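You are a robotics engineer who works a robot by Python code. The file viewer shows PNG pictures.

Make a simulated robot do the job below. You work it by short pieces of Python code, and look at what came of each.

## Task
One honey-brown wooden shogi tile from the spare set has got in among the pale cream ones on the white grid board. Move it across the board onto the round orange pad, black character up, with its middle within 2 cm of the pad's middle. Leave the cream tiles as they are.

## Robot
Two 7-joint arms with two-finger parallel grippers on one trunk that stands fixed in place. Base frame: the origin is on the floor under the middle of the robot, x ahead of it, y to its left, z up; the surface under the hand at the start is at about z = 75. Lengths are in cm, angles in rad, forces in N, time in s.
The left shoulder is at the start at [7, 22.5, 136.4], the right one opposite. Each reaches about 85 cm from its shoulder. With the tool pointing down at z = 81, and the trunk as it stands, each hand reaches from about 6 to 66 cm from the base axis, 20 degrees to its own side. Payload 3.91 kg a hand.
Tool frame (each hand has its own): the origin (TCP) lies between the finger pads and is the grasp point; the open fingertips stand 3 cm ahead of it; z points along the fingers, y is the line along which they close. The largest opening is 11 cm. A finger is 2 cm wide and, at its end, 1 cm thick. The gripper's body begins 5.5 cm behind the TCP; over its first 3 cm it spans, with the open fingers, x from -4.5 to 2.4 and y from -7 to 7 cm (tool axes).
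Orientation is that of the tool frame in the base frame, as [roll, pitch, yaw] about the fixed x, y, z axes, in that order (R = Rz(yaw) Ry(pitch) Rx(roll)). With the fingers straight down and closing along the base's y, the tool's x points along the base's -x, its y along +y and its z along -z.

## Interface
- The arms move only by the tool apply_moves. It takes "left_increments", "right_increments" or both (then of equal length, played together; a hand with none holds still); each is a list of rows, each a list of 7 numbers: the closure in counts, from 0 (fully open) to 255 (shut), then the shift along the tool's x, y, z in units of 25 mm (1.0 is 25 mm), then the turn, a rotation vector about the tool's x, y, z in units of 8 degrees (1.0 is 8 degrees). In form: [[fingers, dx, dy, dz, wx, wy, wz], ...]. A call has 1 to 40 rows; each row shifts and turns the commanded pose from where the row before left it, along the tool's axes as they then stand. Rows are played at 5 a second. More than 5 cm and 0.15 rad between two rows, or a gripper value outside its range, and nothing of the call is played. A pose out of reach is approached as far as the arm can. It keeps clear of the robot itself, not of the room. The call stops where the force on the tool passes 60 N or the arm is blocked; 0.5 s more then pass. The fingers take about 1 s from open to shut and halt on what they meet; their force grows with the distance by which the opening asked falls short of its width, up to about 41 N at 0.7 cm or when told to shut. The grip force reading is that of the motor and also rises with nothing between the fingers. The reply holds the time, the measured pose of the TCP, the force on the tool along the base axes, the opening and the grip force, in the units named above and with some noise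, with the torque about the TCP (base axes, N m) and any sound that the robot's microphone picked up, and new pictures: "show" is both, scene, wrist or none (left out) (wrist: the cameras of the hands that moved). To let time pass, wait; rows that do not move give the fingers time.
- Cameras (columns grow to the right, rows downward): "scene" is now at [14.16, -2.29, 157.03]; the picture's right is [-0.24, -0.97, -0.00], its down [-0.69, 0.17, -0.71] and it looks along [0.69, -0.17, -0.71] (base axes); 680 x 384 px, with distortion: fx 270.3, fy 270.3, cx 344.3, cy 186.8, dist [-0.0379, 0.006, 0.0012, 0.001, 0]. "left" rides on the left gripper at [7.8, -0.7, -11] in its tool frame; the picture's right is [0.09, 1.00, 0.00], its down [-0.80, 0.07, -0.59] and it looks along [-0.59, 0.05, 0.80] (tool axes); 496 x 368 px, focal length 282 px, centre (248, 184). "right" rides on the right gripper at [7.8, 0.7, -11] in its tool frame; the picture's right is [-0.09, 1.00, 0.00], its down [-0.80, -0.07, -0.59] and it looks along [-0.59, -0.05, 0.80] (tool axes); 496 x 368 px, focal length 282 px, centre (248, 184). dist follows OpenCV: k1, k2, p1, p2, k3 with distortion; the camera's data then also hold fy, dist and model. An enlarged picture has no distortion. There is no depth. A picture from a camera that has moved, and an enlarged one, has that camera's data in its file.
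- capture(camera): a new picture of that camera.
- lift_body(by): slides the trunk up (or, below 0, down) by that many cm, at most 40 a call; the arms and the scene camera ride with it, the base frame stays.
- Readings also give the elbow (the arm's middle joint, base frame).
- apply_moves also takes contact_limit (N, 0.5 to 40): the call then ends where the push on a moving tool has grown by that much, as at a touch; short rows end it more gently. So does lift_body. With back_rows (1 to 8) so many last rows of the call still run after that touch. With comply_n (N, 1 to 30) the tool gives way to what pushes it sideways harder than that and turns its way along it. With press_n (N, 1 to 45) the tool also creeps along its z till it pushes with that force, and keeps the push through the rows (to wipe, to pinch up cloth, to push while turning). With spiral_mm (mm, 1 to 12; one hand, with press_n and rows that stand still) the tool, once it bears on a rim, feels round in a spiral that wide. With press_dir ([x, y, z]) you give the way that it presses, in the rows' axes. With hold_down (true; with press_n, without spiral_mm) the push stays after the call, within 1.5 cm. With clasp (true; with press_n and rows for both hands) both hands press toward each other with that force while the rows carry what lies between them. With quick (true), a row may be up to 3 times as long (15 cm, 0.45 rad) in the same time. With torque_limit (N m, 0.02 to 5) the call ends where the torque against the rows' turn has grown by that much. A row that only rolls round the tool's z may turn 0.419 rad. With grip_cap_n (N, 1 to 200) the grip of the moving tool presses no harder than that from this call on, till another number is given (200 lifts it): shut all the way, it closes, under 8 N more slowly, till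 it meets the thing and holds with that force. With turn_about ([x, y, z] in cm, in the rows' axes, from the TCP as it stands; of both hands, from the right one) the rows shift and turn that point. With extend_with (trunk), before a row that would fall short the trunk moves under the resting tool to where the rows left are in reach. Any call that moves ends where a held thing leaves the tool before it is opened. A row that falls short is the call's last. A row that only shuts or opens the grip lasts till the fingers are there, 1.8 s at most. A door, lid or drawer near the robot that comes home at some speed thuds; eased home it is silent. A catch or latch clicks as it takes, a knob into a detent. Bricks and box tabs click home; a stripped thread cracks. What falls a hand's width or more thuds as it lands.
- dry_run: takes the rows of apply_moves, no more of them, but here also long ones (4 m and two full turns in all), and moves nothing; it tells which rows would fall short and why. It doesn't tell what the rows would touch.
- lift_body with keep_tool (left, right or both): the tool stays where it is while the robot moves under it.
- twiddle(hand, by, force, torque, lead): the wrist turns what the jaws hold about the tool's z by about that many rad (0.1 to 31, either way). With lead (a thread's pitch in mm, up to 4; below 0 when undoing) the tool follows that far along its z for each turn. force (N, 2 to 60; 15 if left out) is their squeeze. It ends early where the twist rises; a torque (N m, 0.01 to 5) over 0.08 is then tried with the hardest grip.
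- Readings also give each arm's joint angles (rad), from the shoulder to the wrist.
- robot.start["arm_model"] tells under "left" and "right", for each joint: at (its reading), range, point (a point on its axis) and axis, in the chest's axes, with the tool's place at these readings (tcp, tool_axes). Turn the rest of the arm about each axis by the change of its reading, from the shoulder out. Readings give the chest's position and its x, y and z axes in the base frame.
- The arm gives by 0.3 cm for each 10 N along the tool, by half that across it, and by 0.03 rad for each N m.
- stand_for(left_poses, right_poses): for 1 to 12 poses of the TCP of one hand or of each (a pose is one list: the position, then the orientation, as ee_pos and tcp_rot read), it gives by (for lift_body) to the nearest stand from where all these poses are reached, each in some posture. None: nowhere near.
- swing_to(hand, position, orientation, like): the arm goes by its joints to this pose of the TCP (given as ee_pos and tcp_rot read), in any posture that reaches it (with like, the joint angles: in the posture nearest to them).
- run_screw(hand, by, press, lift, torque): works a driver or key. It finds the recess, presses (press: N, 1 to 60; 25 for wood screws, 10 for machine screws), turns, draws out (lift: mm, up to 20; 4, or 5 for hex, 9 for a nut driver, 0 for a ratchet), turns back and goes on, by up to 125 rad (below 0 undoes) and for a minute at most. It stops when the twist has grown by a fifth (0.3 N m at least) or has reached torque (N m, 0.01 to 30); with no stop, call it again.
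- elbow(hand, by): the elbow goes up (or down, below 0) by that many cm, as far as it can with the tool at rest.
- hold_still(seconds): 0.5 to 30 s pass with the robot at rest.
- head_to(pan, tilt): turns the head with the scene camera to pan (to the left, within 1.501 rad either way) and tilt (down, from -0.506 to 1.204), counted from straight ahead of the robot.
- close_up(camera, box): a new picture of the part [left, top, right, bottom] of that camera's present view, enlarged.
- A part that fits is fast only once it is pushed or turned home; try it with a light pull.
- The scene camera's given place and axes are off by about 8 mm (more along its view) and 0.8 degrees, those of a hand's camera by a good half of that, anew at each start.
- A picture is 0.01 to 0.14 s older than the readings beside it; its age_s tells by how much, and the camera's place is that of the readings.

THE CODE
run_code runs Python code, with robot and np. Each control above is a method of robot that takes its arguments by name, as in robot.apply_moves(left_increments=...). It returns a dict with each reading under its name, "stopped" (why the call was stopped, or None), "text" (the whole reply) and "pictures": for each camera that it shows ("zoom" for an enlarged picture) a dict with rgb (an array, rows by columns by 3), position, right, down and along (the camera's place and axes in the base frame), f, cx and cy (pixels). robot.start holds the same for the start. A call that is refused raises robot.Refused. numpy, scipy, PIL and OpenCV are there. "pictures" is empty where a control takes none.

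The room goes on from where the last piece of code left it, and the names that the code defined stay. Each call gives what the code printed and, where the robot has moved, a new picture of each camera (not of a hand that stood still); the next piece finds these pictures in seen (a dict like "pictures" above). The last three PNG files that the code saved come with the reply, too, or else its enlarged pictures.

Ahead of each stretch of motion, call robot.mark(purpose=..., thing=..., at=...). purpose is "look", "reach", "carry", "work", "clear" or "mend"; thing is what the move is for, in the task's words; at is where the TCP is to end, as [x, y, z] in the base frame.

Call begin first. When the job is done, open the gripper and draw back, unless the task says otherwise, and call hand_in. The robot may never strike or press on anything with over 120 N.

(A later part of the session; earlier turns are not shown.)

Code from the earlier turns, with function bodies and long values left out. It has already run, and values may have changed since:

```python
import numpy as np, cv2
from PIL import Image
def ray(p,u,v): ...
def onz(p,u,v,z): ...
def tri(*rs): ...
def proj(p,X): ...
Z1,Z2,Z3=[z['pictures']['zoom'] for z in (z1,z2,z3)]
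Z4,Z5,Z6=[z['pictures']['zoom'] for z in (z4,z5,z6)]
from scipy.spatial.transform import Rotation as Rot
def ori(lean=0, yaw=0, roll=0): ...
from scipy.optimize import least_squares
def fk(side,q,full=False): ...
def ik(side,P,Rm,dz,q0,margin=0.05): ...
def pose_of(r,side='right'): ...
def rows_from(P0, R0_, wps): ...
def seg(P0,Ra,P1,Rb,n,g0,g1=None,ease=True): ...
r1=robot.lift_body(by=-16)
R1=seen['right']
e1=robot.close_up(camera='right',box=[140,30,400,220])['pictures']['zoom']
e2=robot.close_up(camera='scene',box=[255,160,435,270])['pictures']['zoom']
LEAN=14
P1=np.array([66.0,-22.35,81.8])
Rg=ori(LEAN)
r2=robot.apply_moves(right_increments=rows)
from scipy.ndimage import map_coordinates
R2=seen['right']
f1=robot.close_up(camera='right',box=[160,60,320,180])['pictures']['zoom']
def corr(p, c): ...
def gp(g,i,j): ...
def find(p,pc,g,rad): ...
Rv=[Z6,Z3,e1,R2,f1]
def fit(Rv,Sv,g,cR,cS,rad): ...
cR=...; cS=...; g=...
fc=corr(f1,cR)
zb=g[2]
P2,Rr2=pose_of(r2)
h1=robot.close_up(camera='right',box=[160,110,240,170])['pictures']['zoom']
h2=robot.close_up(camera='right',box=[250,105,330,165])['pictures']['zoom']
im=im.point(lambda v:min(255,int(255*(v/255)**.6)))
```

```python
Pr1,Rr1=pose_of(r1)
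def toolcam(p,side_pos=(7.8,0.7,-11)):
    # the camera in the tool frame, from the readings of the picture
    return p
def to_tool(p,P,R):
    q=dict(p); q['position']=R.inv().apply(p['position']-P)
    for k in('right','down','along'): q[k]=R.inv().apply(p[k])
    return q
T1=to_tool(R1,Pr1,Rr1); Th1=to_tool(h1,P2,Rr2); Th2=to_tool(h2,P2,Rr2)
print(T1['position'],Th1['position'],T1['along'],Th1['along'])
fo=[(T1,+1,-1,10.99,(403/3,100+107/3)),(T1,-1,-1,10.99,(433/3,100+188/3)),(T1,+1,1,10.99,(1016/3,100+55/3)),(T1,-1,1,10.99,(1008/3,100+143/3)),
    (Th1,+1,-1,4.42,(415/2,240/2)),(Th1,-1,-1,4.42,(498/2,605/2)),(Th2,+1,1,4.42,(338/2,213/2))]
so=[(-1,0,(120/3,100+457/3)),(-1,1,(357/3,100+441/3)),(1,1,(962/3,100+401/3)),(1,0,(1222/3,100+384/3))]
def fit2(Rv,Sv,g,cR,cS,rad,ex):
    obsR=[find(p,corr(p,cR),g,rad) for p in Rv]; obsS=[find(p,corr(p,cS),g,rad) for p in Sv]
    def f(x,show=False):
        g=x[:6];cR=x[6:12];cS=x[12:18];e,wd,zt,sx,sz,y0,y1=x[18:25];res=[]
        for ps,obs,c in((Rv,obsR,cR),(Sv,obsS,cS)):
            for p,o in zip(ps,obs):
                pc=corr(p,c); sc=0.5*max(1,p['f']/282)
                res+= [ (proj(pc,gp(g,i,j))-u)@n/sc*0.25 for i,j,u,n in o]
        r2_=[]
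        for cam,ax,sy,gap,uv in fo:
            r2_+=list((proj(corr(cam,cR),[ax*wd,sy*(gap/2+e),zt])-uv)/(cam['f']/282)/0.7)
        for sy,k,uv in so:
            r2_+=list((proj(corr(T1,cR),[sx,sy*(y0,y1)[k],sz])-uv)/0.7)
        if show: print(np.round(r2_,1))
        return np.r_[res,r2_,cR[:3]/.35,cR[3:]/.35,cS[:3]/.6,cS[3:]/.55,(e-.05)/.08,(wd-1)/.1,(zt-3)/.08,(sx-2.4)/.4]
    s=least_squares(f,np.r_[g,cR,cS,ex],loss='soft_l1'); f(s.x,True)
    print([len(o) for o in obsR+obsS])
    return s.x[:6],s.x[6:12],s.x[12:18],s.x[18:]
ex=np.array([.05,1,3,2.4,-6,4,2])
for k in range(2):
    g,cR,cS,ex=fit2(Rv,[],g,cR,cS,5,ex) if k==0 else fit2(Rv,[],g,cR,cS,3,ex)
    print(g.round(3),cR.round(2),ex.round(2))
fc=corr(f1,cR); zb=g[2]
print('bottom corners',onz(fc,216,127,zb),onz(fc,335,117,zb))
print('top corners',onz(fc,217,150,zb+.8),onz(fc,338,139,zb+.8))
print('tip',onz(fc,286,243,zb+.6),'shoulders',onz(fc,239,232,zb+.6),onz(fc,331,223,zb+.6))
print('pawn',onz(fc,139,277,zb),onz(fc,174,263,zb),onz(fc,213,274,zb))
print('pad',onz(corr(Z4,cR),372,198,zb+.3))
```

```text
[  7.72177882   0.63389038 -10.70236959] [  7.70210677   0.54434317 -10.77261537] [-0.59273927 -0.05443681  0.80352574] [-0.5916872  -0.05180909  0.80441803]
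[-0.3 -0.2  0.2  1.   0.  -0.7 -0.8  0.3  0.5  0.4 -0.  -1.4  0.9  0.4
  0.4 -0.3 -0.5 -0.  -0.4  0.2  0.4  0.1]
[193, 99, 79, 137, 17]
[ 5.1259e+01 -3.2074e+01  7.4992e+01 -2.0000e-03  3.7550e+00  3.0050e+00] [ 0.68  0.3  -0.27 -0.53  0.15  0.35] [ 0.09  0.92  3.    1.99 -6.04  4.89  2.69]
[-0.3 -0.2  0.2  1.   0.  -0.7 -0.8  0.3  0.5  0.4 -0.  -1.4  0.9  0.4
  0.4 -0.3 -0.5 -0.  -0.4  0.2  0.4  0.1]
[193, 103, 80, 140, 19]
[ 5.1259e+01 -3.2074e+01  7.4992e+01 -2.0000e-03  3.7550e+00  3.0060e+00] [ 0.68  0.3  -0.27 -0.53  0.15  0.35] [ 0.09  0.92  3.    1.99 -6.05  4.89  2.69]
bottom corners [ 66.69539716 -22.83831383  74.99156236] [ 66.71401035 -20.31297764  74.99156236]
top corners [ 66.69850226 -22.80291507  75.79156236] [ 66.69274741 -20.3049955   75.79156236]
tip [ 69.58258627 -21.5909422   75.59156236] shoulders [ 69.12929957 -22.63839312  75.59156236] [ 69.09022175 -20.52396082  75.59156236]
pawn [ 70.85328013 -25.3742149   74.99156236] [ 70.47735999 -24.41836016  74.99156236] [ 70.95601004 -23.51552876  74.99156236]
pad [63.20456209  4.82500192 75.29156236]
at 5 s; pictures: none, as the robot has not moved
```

```python
Pg=np.array([66.8,-21.57,78.33])
Pcmd=P1.copy()
w=[]
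n=6
for i in range(1,n+1):
    s=0.5-0.5*np.cos(np.pi*i/n); sl=min(1,i/3.5); sl=0.5-0.5*np.cos(np.pi*sl)
    p=Pcmd+(Pg-Pcmd)*np.array([s,sl,s]); w.append((p,Rg,152))
rows=rows_from(Pcmd,Rg,w)
robot.mark(purpose='reach',thing='honey-brown shogi tile',at=[float(x) for x in Pg])
r3=robot.apply_moves(right_increments=rows,contact_limit=6)
print(r3['text'])
k1=robot.close_up(camera='right',box=[170,90,310,195])['pictures']['zoom']
k2=robot.close_up(camera='scene',box=[330,180,400,220])['pictures']['zoom']
```

```text
t: 7.5
left_ee_pos: [35.32, 12.54, 79.65]
left_tcp_rot: [3.14, -0.002, -3.14]
left_ft_force: [0.2, 0.1, -0.1]
left_wrist_torque: [0.01, -0.02, -0.02]
left_finger_gap: 11.0
left_finger_force: 0.1
left_joint angles: [-0.264, -0.094, -0.154, 2.073, -0.487, -1.855, 0.593]
left_elbow: [1.22, 19.62, 91.48]
right_ee_pos: [66.73, -21.45, 78.24]
right_tcp_rot: [-3.137, 0.247, 3.139]
right_ft_force: [0.5, -0.6, 0.0]
right_wrist_torque: [0.01, -0.01, 0.0]
right_finger_gap: 4.38
right_finger_force: 0.1
right_joint angles: [1.302, 0.367, -1.656, 0.764, -1.033, -0.145, 1.953]
right_elbow: [34.43, -31.17, 113.26]
right joints allow a turn about the tool's z of: [4.189, -5.585]
trunk travel left (down, up): [-69.9, 24.1]
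chest position: [0.41, -0.1, 120.73]
chest axes: [[1.0, 0.0, -0.0038], [0.0, 1.0, 0.0006], [0.0038, -0.0006, 1.0]]
head pan, tilt: [-0.241, 0.784]
at 7 s; pictures: scene, right, 053_zoom.png, 054_zoom.png
```

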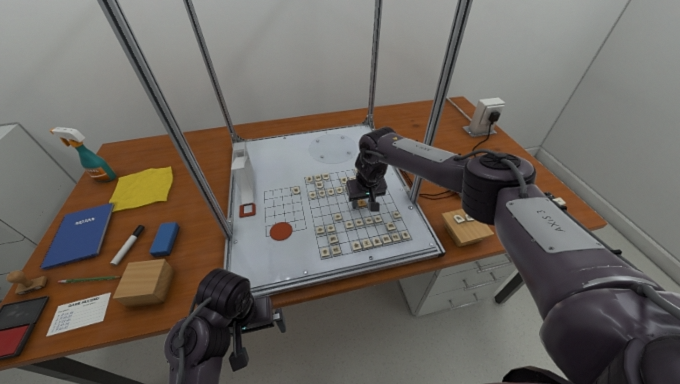

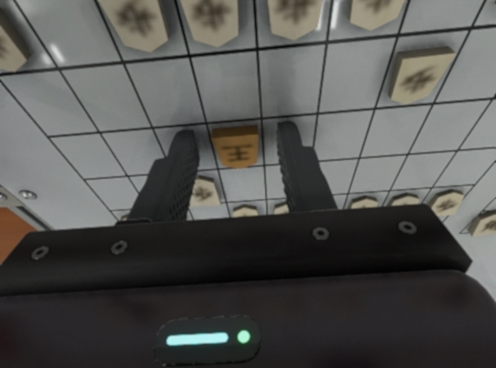

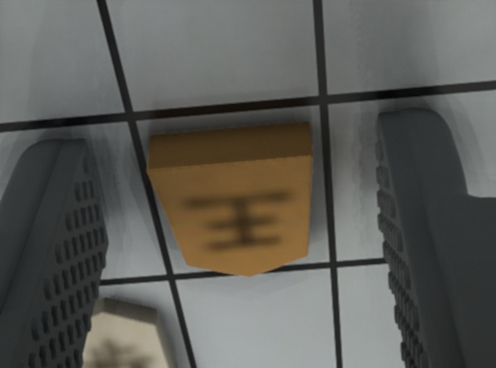

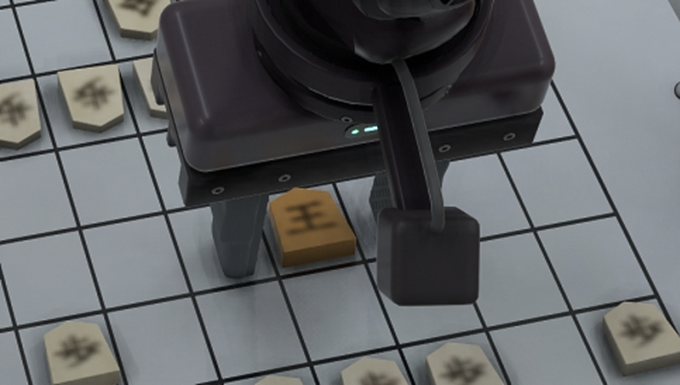

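```python
robot.mark(purpose='reach',thing='honey-brown shogi tile',at=[float(x) for x in Pg])
r4=robot.apply_moves(right_increments=[[255,0,0,0,0,0,0]],grip_cap_n=14)
print(r4['text'])
k3=robot.close_up(camera='right',box=[170,90,310,195])['pictures']['zoom']
k4=robot.close_up(camera='scene',box=[330,180,400,220])['pictures']['zoom']
k5=robot.close_up(camera='scene',box=[215,130,345,260])['pictures']['zoom']
```

```text
t: 9.4
left_ee_pos: [35.31, 12.54, 79.65]
left_tcp_rot: [3.14, -0.002, -3.14]
left_ft_force: [0.7, 0.0, 0.0]
left_mean force: [0.16, 0.22, 0.18]
left_wrist_torque: [0.01, -0.01, -0.01]
left_finger_gap: 11.0
left_finger_force: 0.0
left_joint angles: [-0.264, -0.094, -0.154, 2.073, -0.487, -1.855, 0.593]
left_elbow: [1.22, 19.62, 91.48]
right_ee_pos: [66.78, -21.46, 78.21]
right_tcp_rot: [-3.138, 0.245, 3.139]
right_ft_force: [-0.2, 0.1, 0.8]
right_mean force: [0.07, 0.08, 0.16]
right_wrist_torque: [-0.03, 0.0, 0.0]
right_finger_gap: 2.47
right_finger_force: 11.2
right_joint angles: [1.3, 0.363, -1.655, 0.756, -1.035, -0.141, 1.948]
right_elbow: [34.82, -31.14, 112.94]
right joints allow a turn about the tool's z of: [4.189, -5.585]
trunk travel left (down, up): [-69.9, 24.1]
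chest position: [0.39, -0.1, 120.73]
chest axes: [[1.0, 0.0, -0.0037], [0.0, 1.0, 0.0005], [0.0037, -0.0005, 1.0]]
head pan, tilt: [-0.241, 0.784]
at 9 s; pictures: scene, right, 057_zoom.png, 058_zoom.png, 059_zoom.png
```

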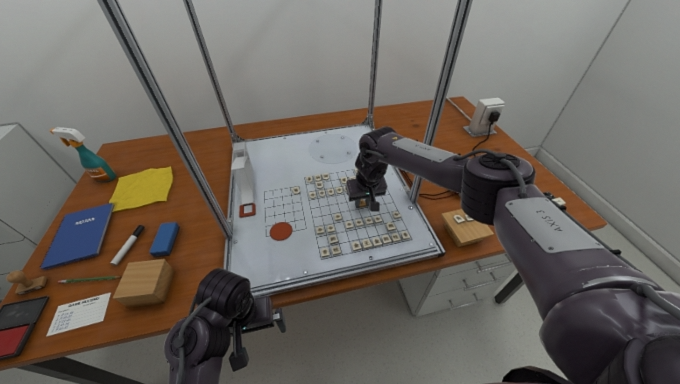

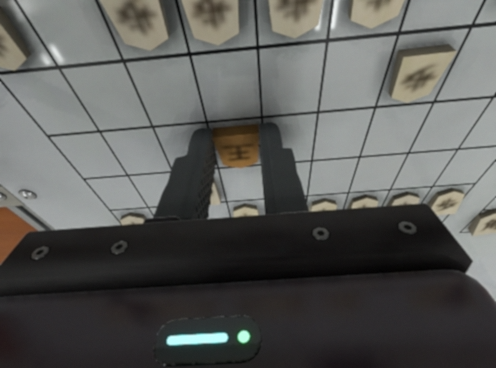

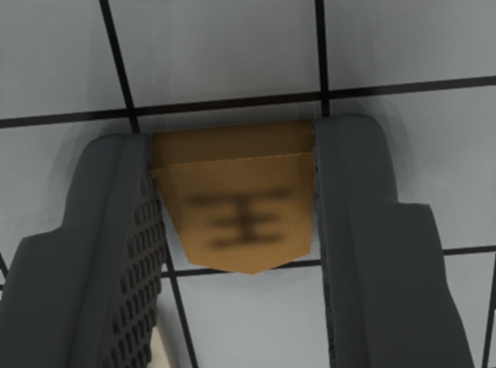

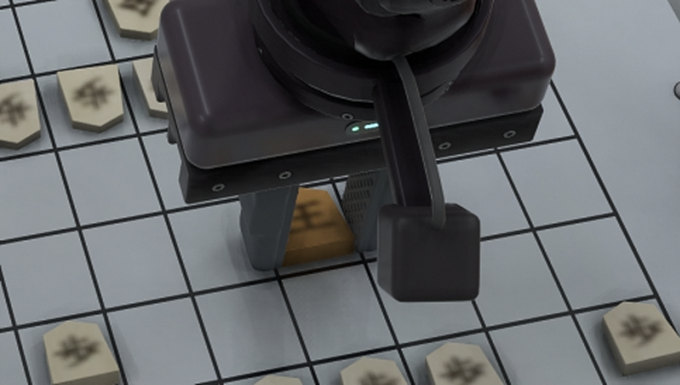

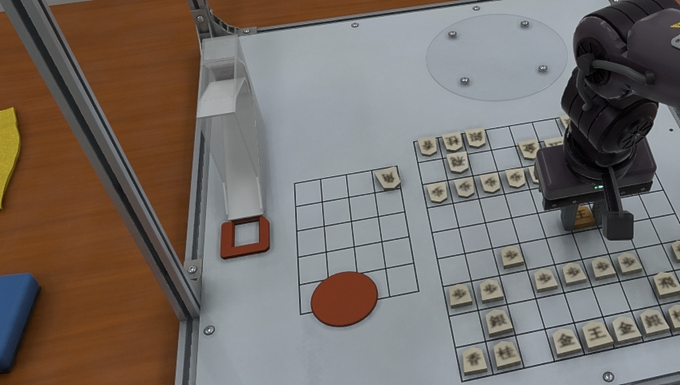

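```python
# scene camera offset from hand-picked grid corners, then from the lines
pts=[(Z1,(0,0),(491,277)),(Z1,(0,9),(301,322)),(Z1,(9,9),(265,133)),(e2,(0,0),(575,276)),(e2,(0,9),(257,346)),(e2,(9,9),(200,60)),(e2,(9,0),(447,18))]
s=least_squares(lambda c:np.r_[np.concatenate([proj(corr(p,c),gp(g,*ij))-uv for p,ij,uv in pts])/1.5,c[:3]/.6,c[3:]/.55],np.zeros(6)); cS=s.x; print(cS.round(2),s.fun.round(1))
for rad in (4,3):
    obs=[(p,find(p,corr(p,cS),g,rad)) for p in (Z1,e2,k5)]
    def f(c):
        out=[]
        for p,o in obs:
            pc=corr(p,c); out+=[(proj(pc,gp(g,i,j))-u)@n for i,j,u,n in o]
        return np.r_[out,c[:3]/.6,c[3:]/.55]
    s=least_squares(f,cS,loss='soft_l1'); cS=s.x; print(cS.round(2),[len(o) for p,o in obs],np.median(abs(s.fun)))
def padfit(p,c,seed,z):
    im=p['rgb'].astype(int); m=((im[...,0]-im[...,2])>45)&(im[...,0]>im[...,1]*1.5)
    n,lab=cv2.connectedComponents(m.astype(np.uint8)); mm=(lab==lab[seed[1],seed[0]]).astype(np.uint8)
    cn=max(cv2.findContours(mm,cv2.RETR_EXTERNAL,cv2.CHAIN_APPROX_NONE)[0],key=len)[:,0]+.5
    pc=corr(p,c); X=np.array([onz(pc,u,v,z)[:2] for u,v in cn])
    s=least_squares(lambda x:np.linalg.norm(X-x[:2],axis=1)-x[2],np.r_[X.mean(0),3],loss='soft_l1',f_scale=.05)
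    return s.x.round(2)
print(padfit(k5,cS,(345,298),75.15),padfit(Z5,cS,(330,197),75.15),padfit(Z4,cR,(372,198),75.15))
print('pad edge',onz(corr(Z4,cR),380,94,75),[onz(corr(Z4,cR),382,101,75+h).round(2) for h in (.1,.2,.3,.4)])
kc=corr(k5,cS); print('orange frame',onz(kc,270,250,75.3),'white holder foot',onz(kc,262,213,75))
P4,R4=pose_of(r4); kc=corr(k3,cR)
tc=(onz(kc,152,170,75.8)+onz(kc,316,152,75.8))/2; tt=onz(kc,252,274,75.6); print(tc,tt,(tc+tt)/2-P4)
```

```text
[ 0.05  0.19 -1.08 -0.5   0.09 -0.08] [ 1.   0.4  0.8 -0.  -0.1  0.1  0.1  0.4 -0.3 -0.4 -1.2 -0.7  0.2  0.3
  0.1  0.3 -1.8 -0.9  0.2 -0.2]
[ 0.51  0.47 -1.35 -0.26 -0.18  0.06] [205, 212, 190] 0.024385612216765256
[ 0.52  0.47 -1.36 -0.26 -0.19  0.06] [207, 212, 190] 0.024147774073508755
[63.48  4.97  3.25] [63.49  4.96  3.32] [63.48  4.94  3.32]
pad edge [60.07318976  4.08902375 75.        ] [array([60.25,  4.15, 75.1 ]), array([60.21,  4.07, 75.2 ]), array([60.17,  3.99, 75.3 ]), array([60.12,  3.92, 75.4 ])]
orange frame [71.61484866 12.2590774  75.3       ] white holder foot [77.57241175 13.13437063 75.        ]
[ 66.71280227 -21.37753723  75.8       ] [ 69.53150682 -21.3922075   75.6       ] [ 1.34215455  0.07512764 -2.51      ]
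at 9 s; pictures: none, as the robot has not moved
```

```python
PAD=np.array([63.48,4.96]); YAW=12
Rp=ori(LEAN,YAW)
off=Rot.from_euler('z',YAW,degrees=True).apply([1.3,0.07,0])
Pp=np.r_[PAD-off[:2],78.21+0.25+1.2]
start=P4.copy()
N=20; w=[]
def sm(x): x=min(1,max(0,x)); return x*x*(3-2*x)
rv=(Rg.inv()*Rp).as_rotvec()
for i in range(1,N+1):
    t=i/N; h=sm((t-0.14)/0.74)
    z=start[2]+5.0*sm(t/0.28)+(Pp[2]-start[2]-5.0)*sm((t-0.68)/0.32)
    w.append((np.r_[start[:2]+(Pp[:2]-start[:2])*h,z],Rg*Rot.from_rotvec(rv*h),255))
print(np.array([p for p,_,_ in w]).round(1))
rows=rows_from(start,Rg,w)
d=robot.dry_run(right_increments=rows+[[255,*(Rp.inv().apply([0,0,-1.6])/2.5).tolist(),0,0,0]]); print(d['text'])
print(ik('right',Pp-[0,0,1.2],Rp.as_matrix(),-15.6,np.array(r4['right_joint angles'])))
if 'every row is in reach' in d['text']:
    robot.mark(purpose='carry',thing='honey-brown shogi tile',at=[float(Pp[0]),float(Pp[1]),78.45])
    r5=robot.apply_moves(right_increments=rows)
    print(r5['text'])
    m1=robot.close_up(camera='right',box=[150,50,330,200])['pictures']['zoom']
    m2=robot.close_up(camera='scene',box=[245,205,320,250])['pictures']['zoom']
```

```text
[[ 66.8 -21.5  78.6]
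 [ 66.8 -21.5  79.7]
 [ 66.8 -21.4  81. ]
 [ 66.7 -21.   82.2]
 [ 66.5 -19.9  83.1]
 [ 66.2 -18.3  83.2]
 [ 65.9 -16.4  83.2]
 [ 65.5 -14.1  83.2]
 [ 65.1 -11.6  83.2]
 [ 64.6  -8.9  83.2]
 [ 64.1  -6.3  83.2]
 [ 63.7  -3.8  83.2]
 [ 63.3  -1.4  83.2]
 [ 62.9   0.7  83.2]
 [ 62.6   2.5  82.8]
 [ 62.4   3.8  82.1]
 [ 62.2   4.5  81.3]
 [ 62.2   4.6  80.5]
 [ 62.2   4.6  79.9]
 [ 62.2   4.6  79.7]]
every row is in reach
(array([ 1.27359802, -0.23466611, -1.67751211,  0.42235145, -1.06878302,
       -0.18934253,  1.99076988]), np.float64(7.496557950825109e-05))
t: 14.4
left_ee_pos: [35.3, 12.62, 79.57]
left_tcp_rot: [3.141, -0.002, -3.14]
left_ft_force: [-0.3, 0.6, 0.3]
left_wrist_torque: [-0.04, 0.0, -0.03]
left_finger_gap: 11.0
left_finger_force: 0.0
left_joint angles: [-0.262, -0.101, -0.152, 2.084, -0.485, -1.869, 0.588]
left_elbow: [1.25, 19.31, 90.81]
right_ee_pos: [62.16, 4.6, 79.67]
right_tcp_rot: [-3.139, 0.245, -2.928]
right_ft_force: [0.4, 0.7, 0.0]
right_wrist_torque: [-0.02, 0.0, -0.02]
right_finger_gap: 2.47
right_finger_force: 11.2
right_joint angles: [1.318, -0.162, -1.688, 0.585, -1.105, -0.204, 2.08]
right_elbow: [35.14, -15.69, 112.95]
right joints allow a turn about the tool's z of: [2.443, -5.76]
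trunk travel left (down, up): [-69.9, 24.1]
chest position: [0.5, 0.17, 120.31]
chest axes: [[1.0, 0.0, -0.0037], [0.0, 1.0, -0.0005], [0.0037, 0.0005, 1.0]]
head pan, tilt: [-0.241, 0.784]
at 14 s; pictures: scene, right, 063_zoom.png, 064_zoom.png
```

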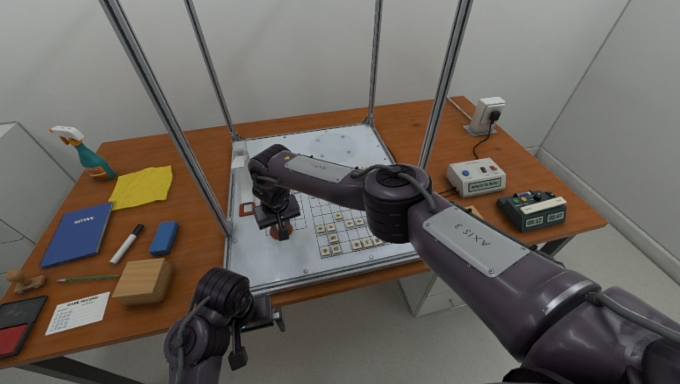

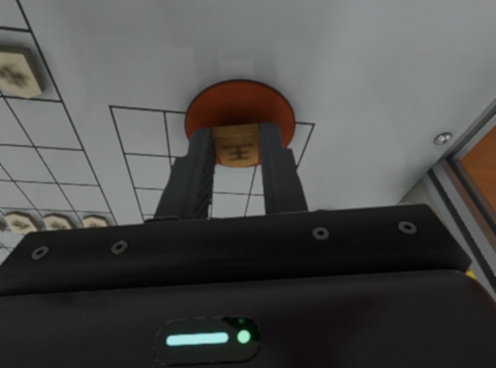

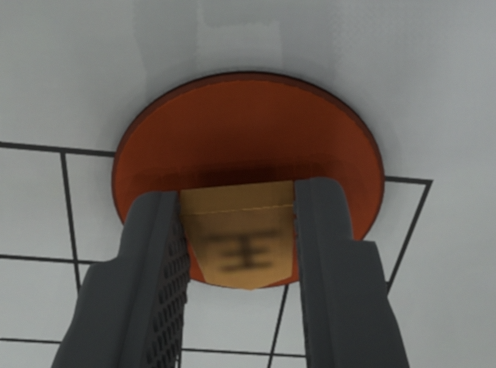

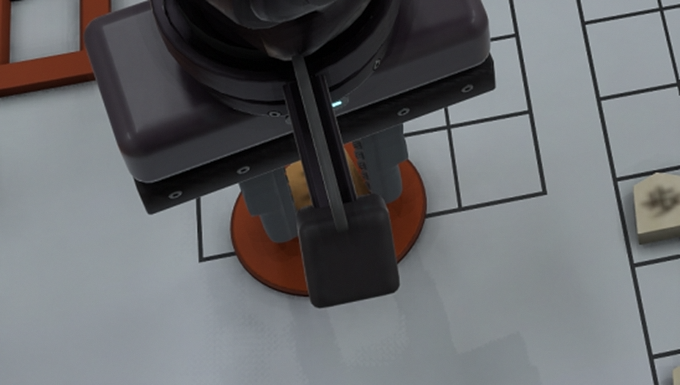

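```python
mc=corr(m1,cR)
print('pad near edge',onz(mc,248,71,75),[onz(mc,248,80,75+h).round(2) for h in (.1,.2,.3,.4)])
print('pad sides',onz(mc,112,180,75.2),onz(mc,384,180,75.2))
steps=[0.3,0.35,0.25,0.15,0.1,0.1,0.07,0.05]
rows=[[255,*(Rp.inv().apply([0,0,-s])/2.5).tolist(),0,0,0] for s in steps]
robot.mark(purpose='carry',thing='honey-brown shogi tile',at=[float(Pp[0]),float(Pp[1]),78.4])
r6=robot.apply_moves(right_increments=rows,contact_limit=3)
print(r6['text'])
m3=robot.close_up(camera='right',box=[150,50,330,200])['pictures']['zoom']
```

```text
pad near edge [59.98857572  4.63045651 75.        ] [array([60.14,  4.65, 75.1 ]), array([60.08,  4.64, 75.2 ]), array([60.02,  4.63, 75.3 ]), array([59.96,  4.62, 75.4 ])]
pad sides [63.10468058  1.63184218 75.2       ] [62.40408888  8.23804759 75.2       ]
t: 16.7
left_ee_pos: [35.32, 12.63, 79.57]
left_tcp_rot: [3.141, -0.002, -3.14]
left_ft_force: [-0.8, -0.2, -0.3]
left_wrist_torque: [-0.01, 0.03, 0.05]
left_finger_gap: 11.0
left_finger_force: 0.1
left_joint angles: [-0.262, -0.101, -0.152, 2.084, -0.485, -1.869, 0.588]
left_elbow: [1.25, 19.31, 90.81]
right_ee_pos: [62.07, 4.72, 78.47]
right_tcp_rot: [-3.139, 0.245, -2.928]
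right_ft_force: [0.0, -0.2, 0.0]
right_wrist_torque: [0.0, -0.05, 0.01]
right_finger_gap: 2.47
right_finger_force: 11.0
right_joint angles: [1.297, -0.185, -1.696, 0.534, -1.082, -0.197, 2.054]
right_elbow: [35.04, -14.91, 112.13]
right joints allow a turn about the tool's z of: [2.443, -5.76]
trunk travel left (down, up): [-69.8, 24.2]
chest position: [0.49, 0.19, 120.3]
chest axes: [[1.0, 0.0, -0.0036], [0.0, 1.0, -0.0007], [0.0036, 0.0007, 1.0]]
head pan, tilt: [-0.241, 0.784]
stopped in row 8 (right hand): the force on the tool changed by as much as was asked; the commanded pose now lies on the row's line, as far along as the tool got
at 17 s; pictures: scene, right, 067_zoom.png
```

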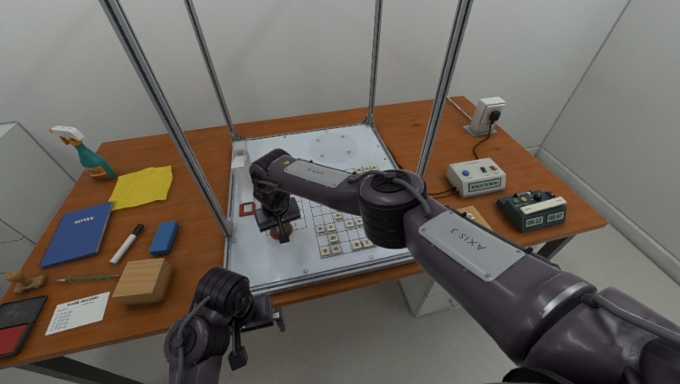

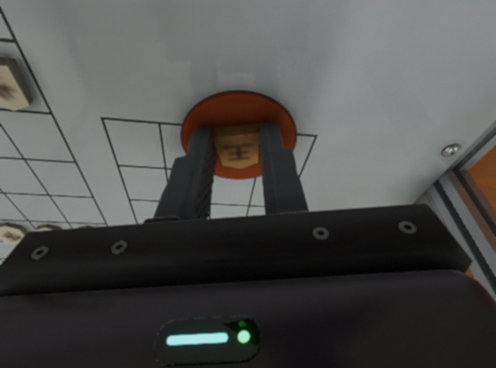

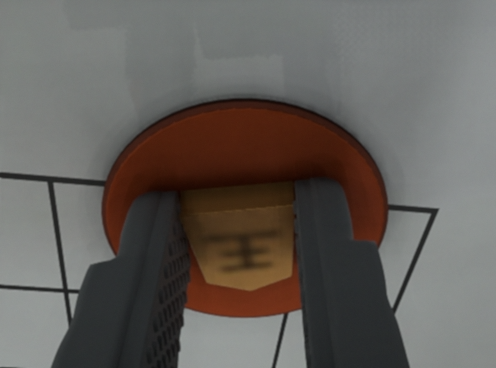

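```python
P6,R6=pose_of(r6)
Pe=np.array([56.0,2.0,91.0])
robot.mark(purpose='clear',thing='honey-brown shogi tile',at=[float(x) for x in Pe])
r7=robot.apply_moves(right_increments=[[150,0,0,0,0,0,0]])
print(r7['right_finger_gap'],r7['right_finger_force'],r7['stopped'])
if r7['right_finger_gap']>3.6:
    N=9; w=[]
    for i in range(1,N+1):
        t=i/N; h=sm((t-0.2)/0.8)
        w.append((np.r_[P6[:2]+(Pe[:2]-P6[:2])*h,P6[2]+(Pe[2]-P6[2])*sm(t)],Rp,round(150*(1-sm((t-0.25)/0.75)))))
    r8=robot.apply_moves(right_increments=rows_from(P6,Rp,w))
    print(r8['text'])
    n1=robot.close_up(camera='right',box=[160,50,330,180])['pictures']['zoom']
    n2=robot.close_up(camera='scene',box=[235,160,430,275])['pictures']['zoom']
```

```text
4.58 0.0 None
t: 20.6
left_ee_pos: [35.3, 12.6, 79.58]
left_tcp_rot: [3.141, -0.002, -3.14]
left_ft_force: [0.4, 0.7, -0.5]
left_wrist_torque: [-0.05, 0.0, -0.01]
left_finger_gap: 11.0
left_finger_force: 0.1
left_joint angles: [-0.262, -0.101, -0.154, 2.084, -0.483, -1.871, 0.586]
left_elbow: [1.29, 19.0, 90.95]
right_ee_pos: [56.15, 2.09, 90.9]
right_tcp_rot: [-3.141, 0.247, -2.928]
right_ft_force: [0.5, 0.5, -0.7]
right_wrist_torque: [0.02, -0.01, 0.02]
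right_finger_gap: 11.02
right_finger_force: 0.1
right_joint angles: [1.569, 0.145, -1.681, 1.292, -1.316, -0.175, 2.496]
right_elbow: [37.15, -24.64, 119.71]
right joints allow a turn about the tool's z of: [0.524, -6.109]
trunk travel left (down, up): [-69.8, 24.2]
chest position: [0.48, 0.15, 120.27]
chest axes: [[1.0, 0.0, -0.0035], [0.0, 1.0, -0.0003], [0.0035, 0.0003, 1.0]]
head pan, tilt: [-0.241, 0.784]
at 21 s; pictures: scene, right, 071_zoom.png, 072_zoom.png
```

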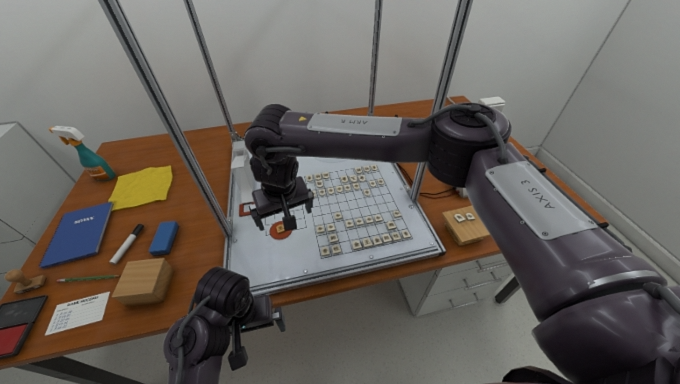

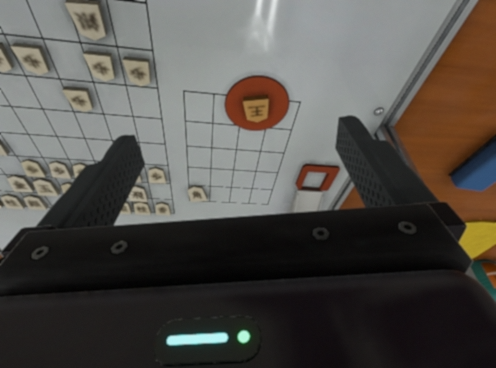

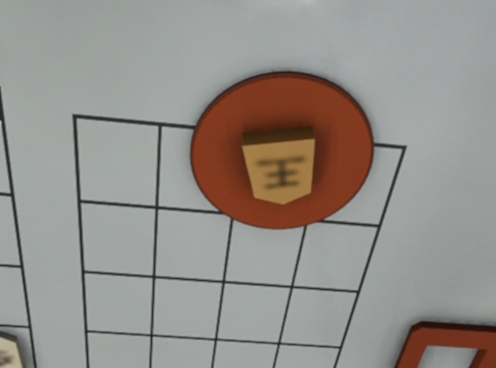

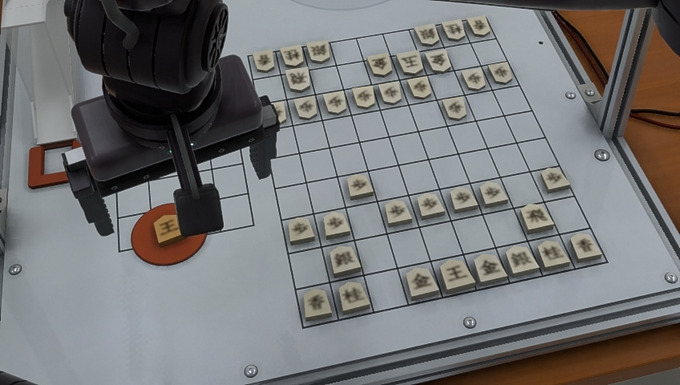

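```python
nc=corr(n1,cR)
base=(onz(nc,243,146,76.05)+onz(nc,316,139,76.05))/2; tip=onz(nc,283,205,75.85); mid=(base+tip)/2
X=np.array([onz(nc,u,v,75.2)[:2] for u,v in[(191,153),(373,146),(283,73),(280,229),(215,96),(351,99),(216,206),(345,204)]])
s=least_squares(lambda x:np.linalg.norm(X-x[:2],axis=1)-x[2],np.r_[X.mean(0),3]); print('pad',s.x.round(2),'tile',mid.round(2),'offset',np.linalg.norm(mid[:2]-s.x[:2]).round(2))
def top(p):
    pc=corr(p,cS); xs=np.arange(88,48,-.08); ys=np.arange(-3,-36,-.08); Xg,Yg=np.meshgrid(xs,ys,indexing='ij')
    d=np.stack([Xg,Yg,np.full_like(Xg,75.5)],-1)-pc['position']; z=d@pc['along']
    return cv2.remap(p['rgb'],(pc['cx']+pc['f']*(d@pc['right'])/z).astype('f4'),(pc['cy']+pc['f']*(d@pc['down'])/z).astype('f4'),cv2.INTER_CUBIC)
Image.fromarray(np.hstack([top(Z1),top(e2),top(n2)])).save('cmp.png')
```

```text
pad [63.24  4.88  3.37] tile [63.47  4.88 75.95] offset 0.23
at 21 s; pictures: cmp.png
```

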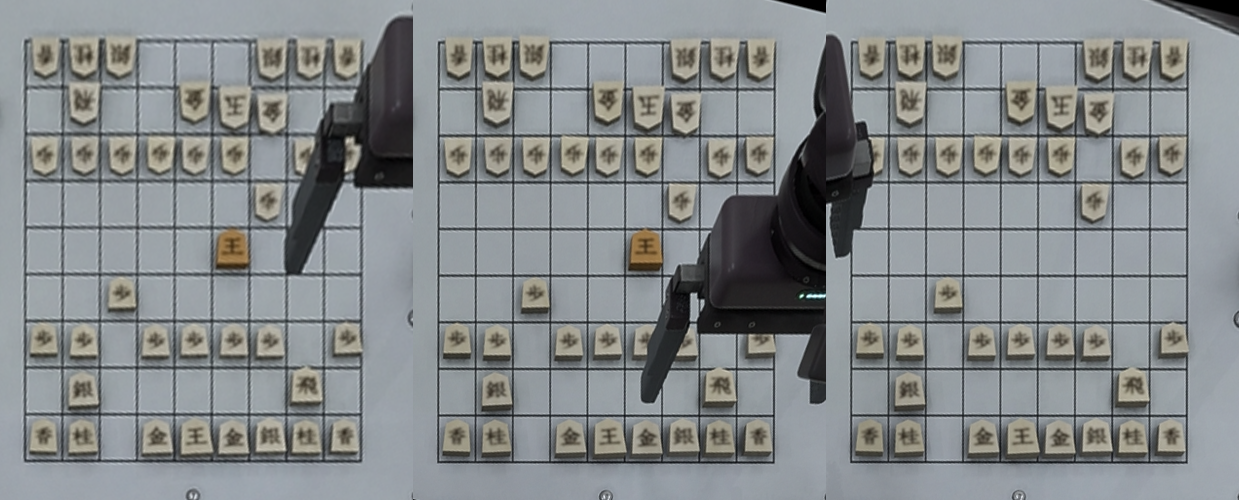

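Request:
hand_in()

```text
Handed in.
```

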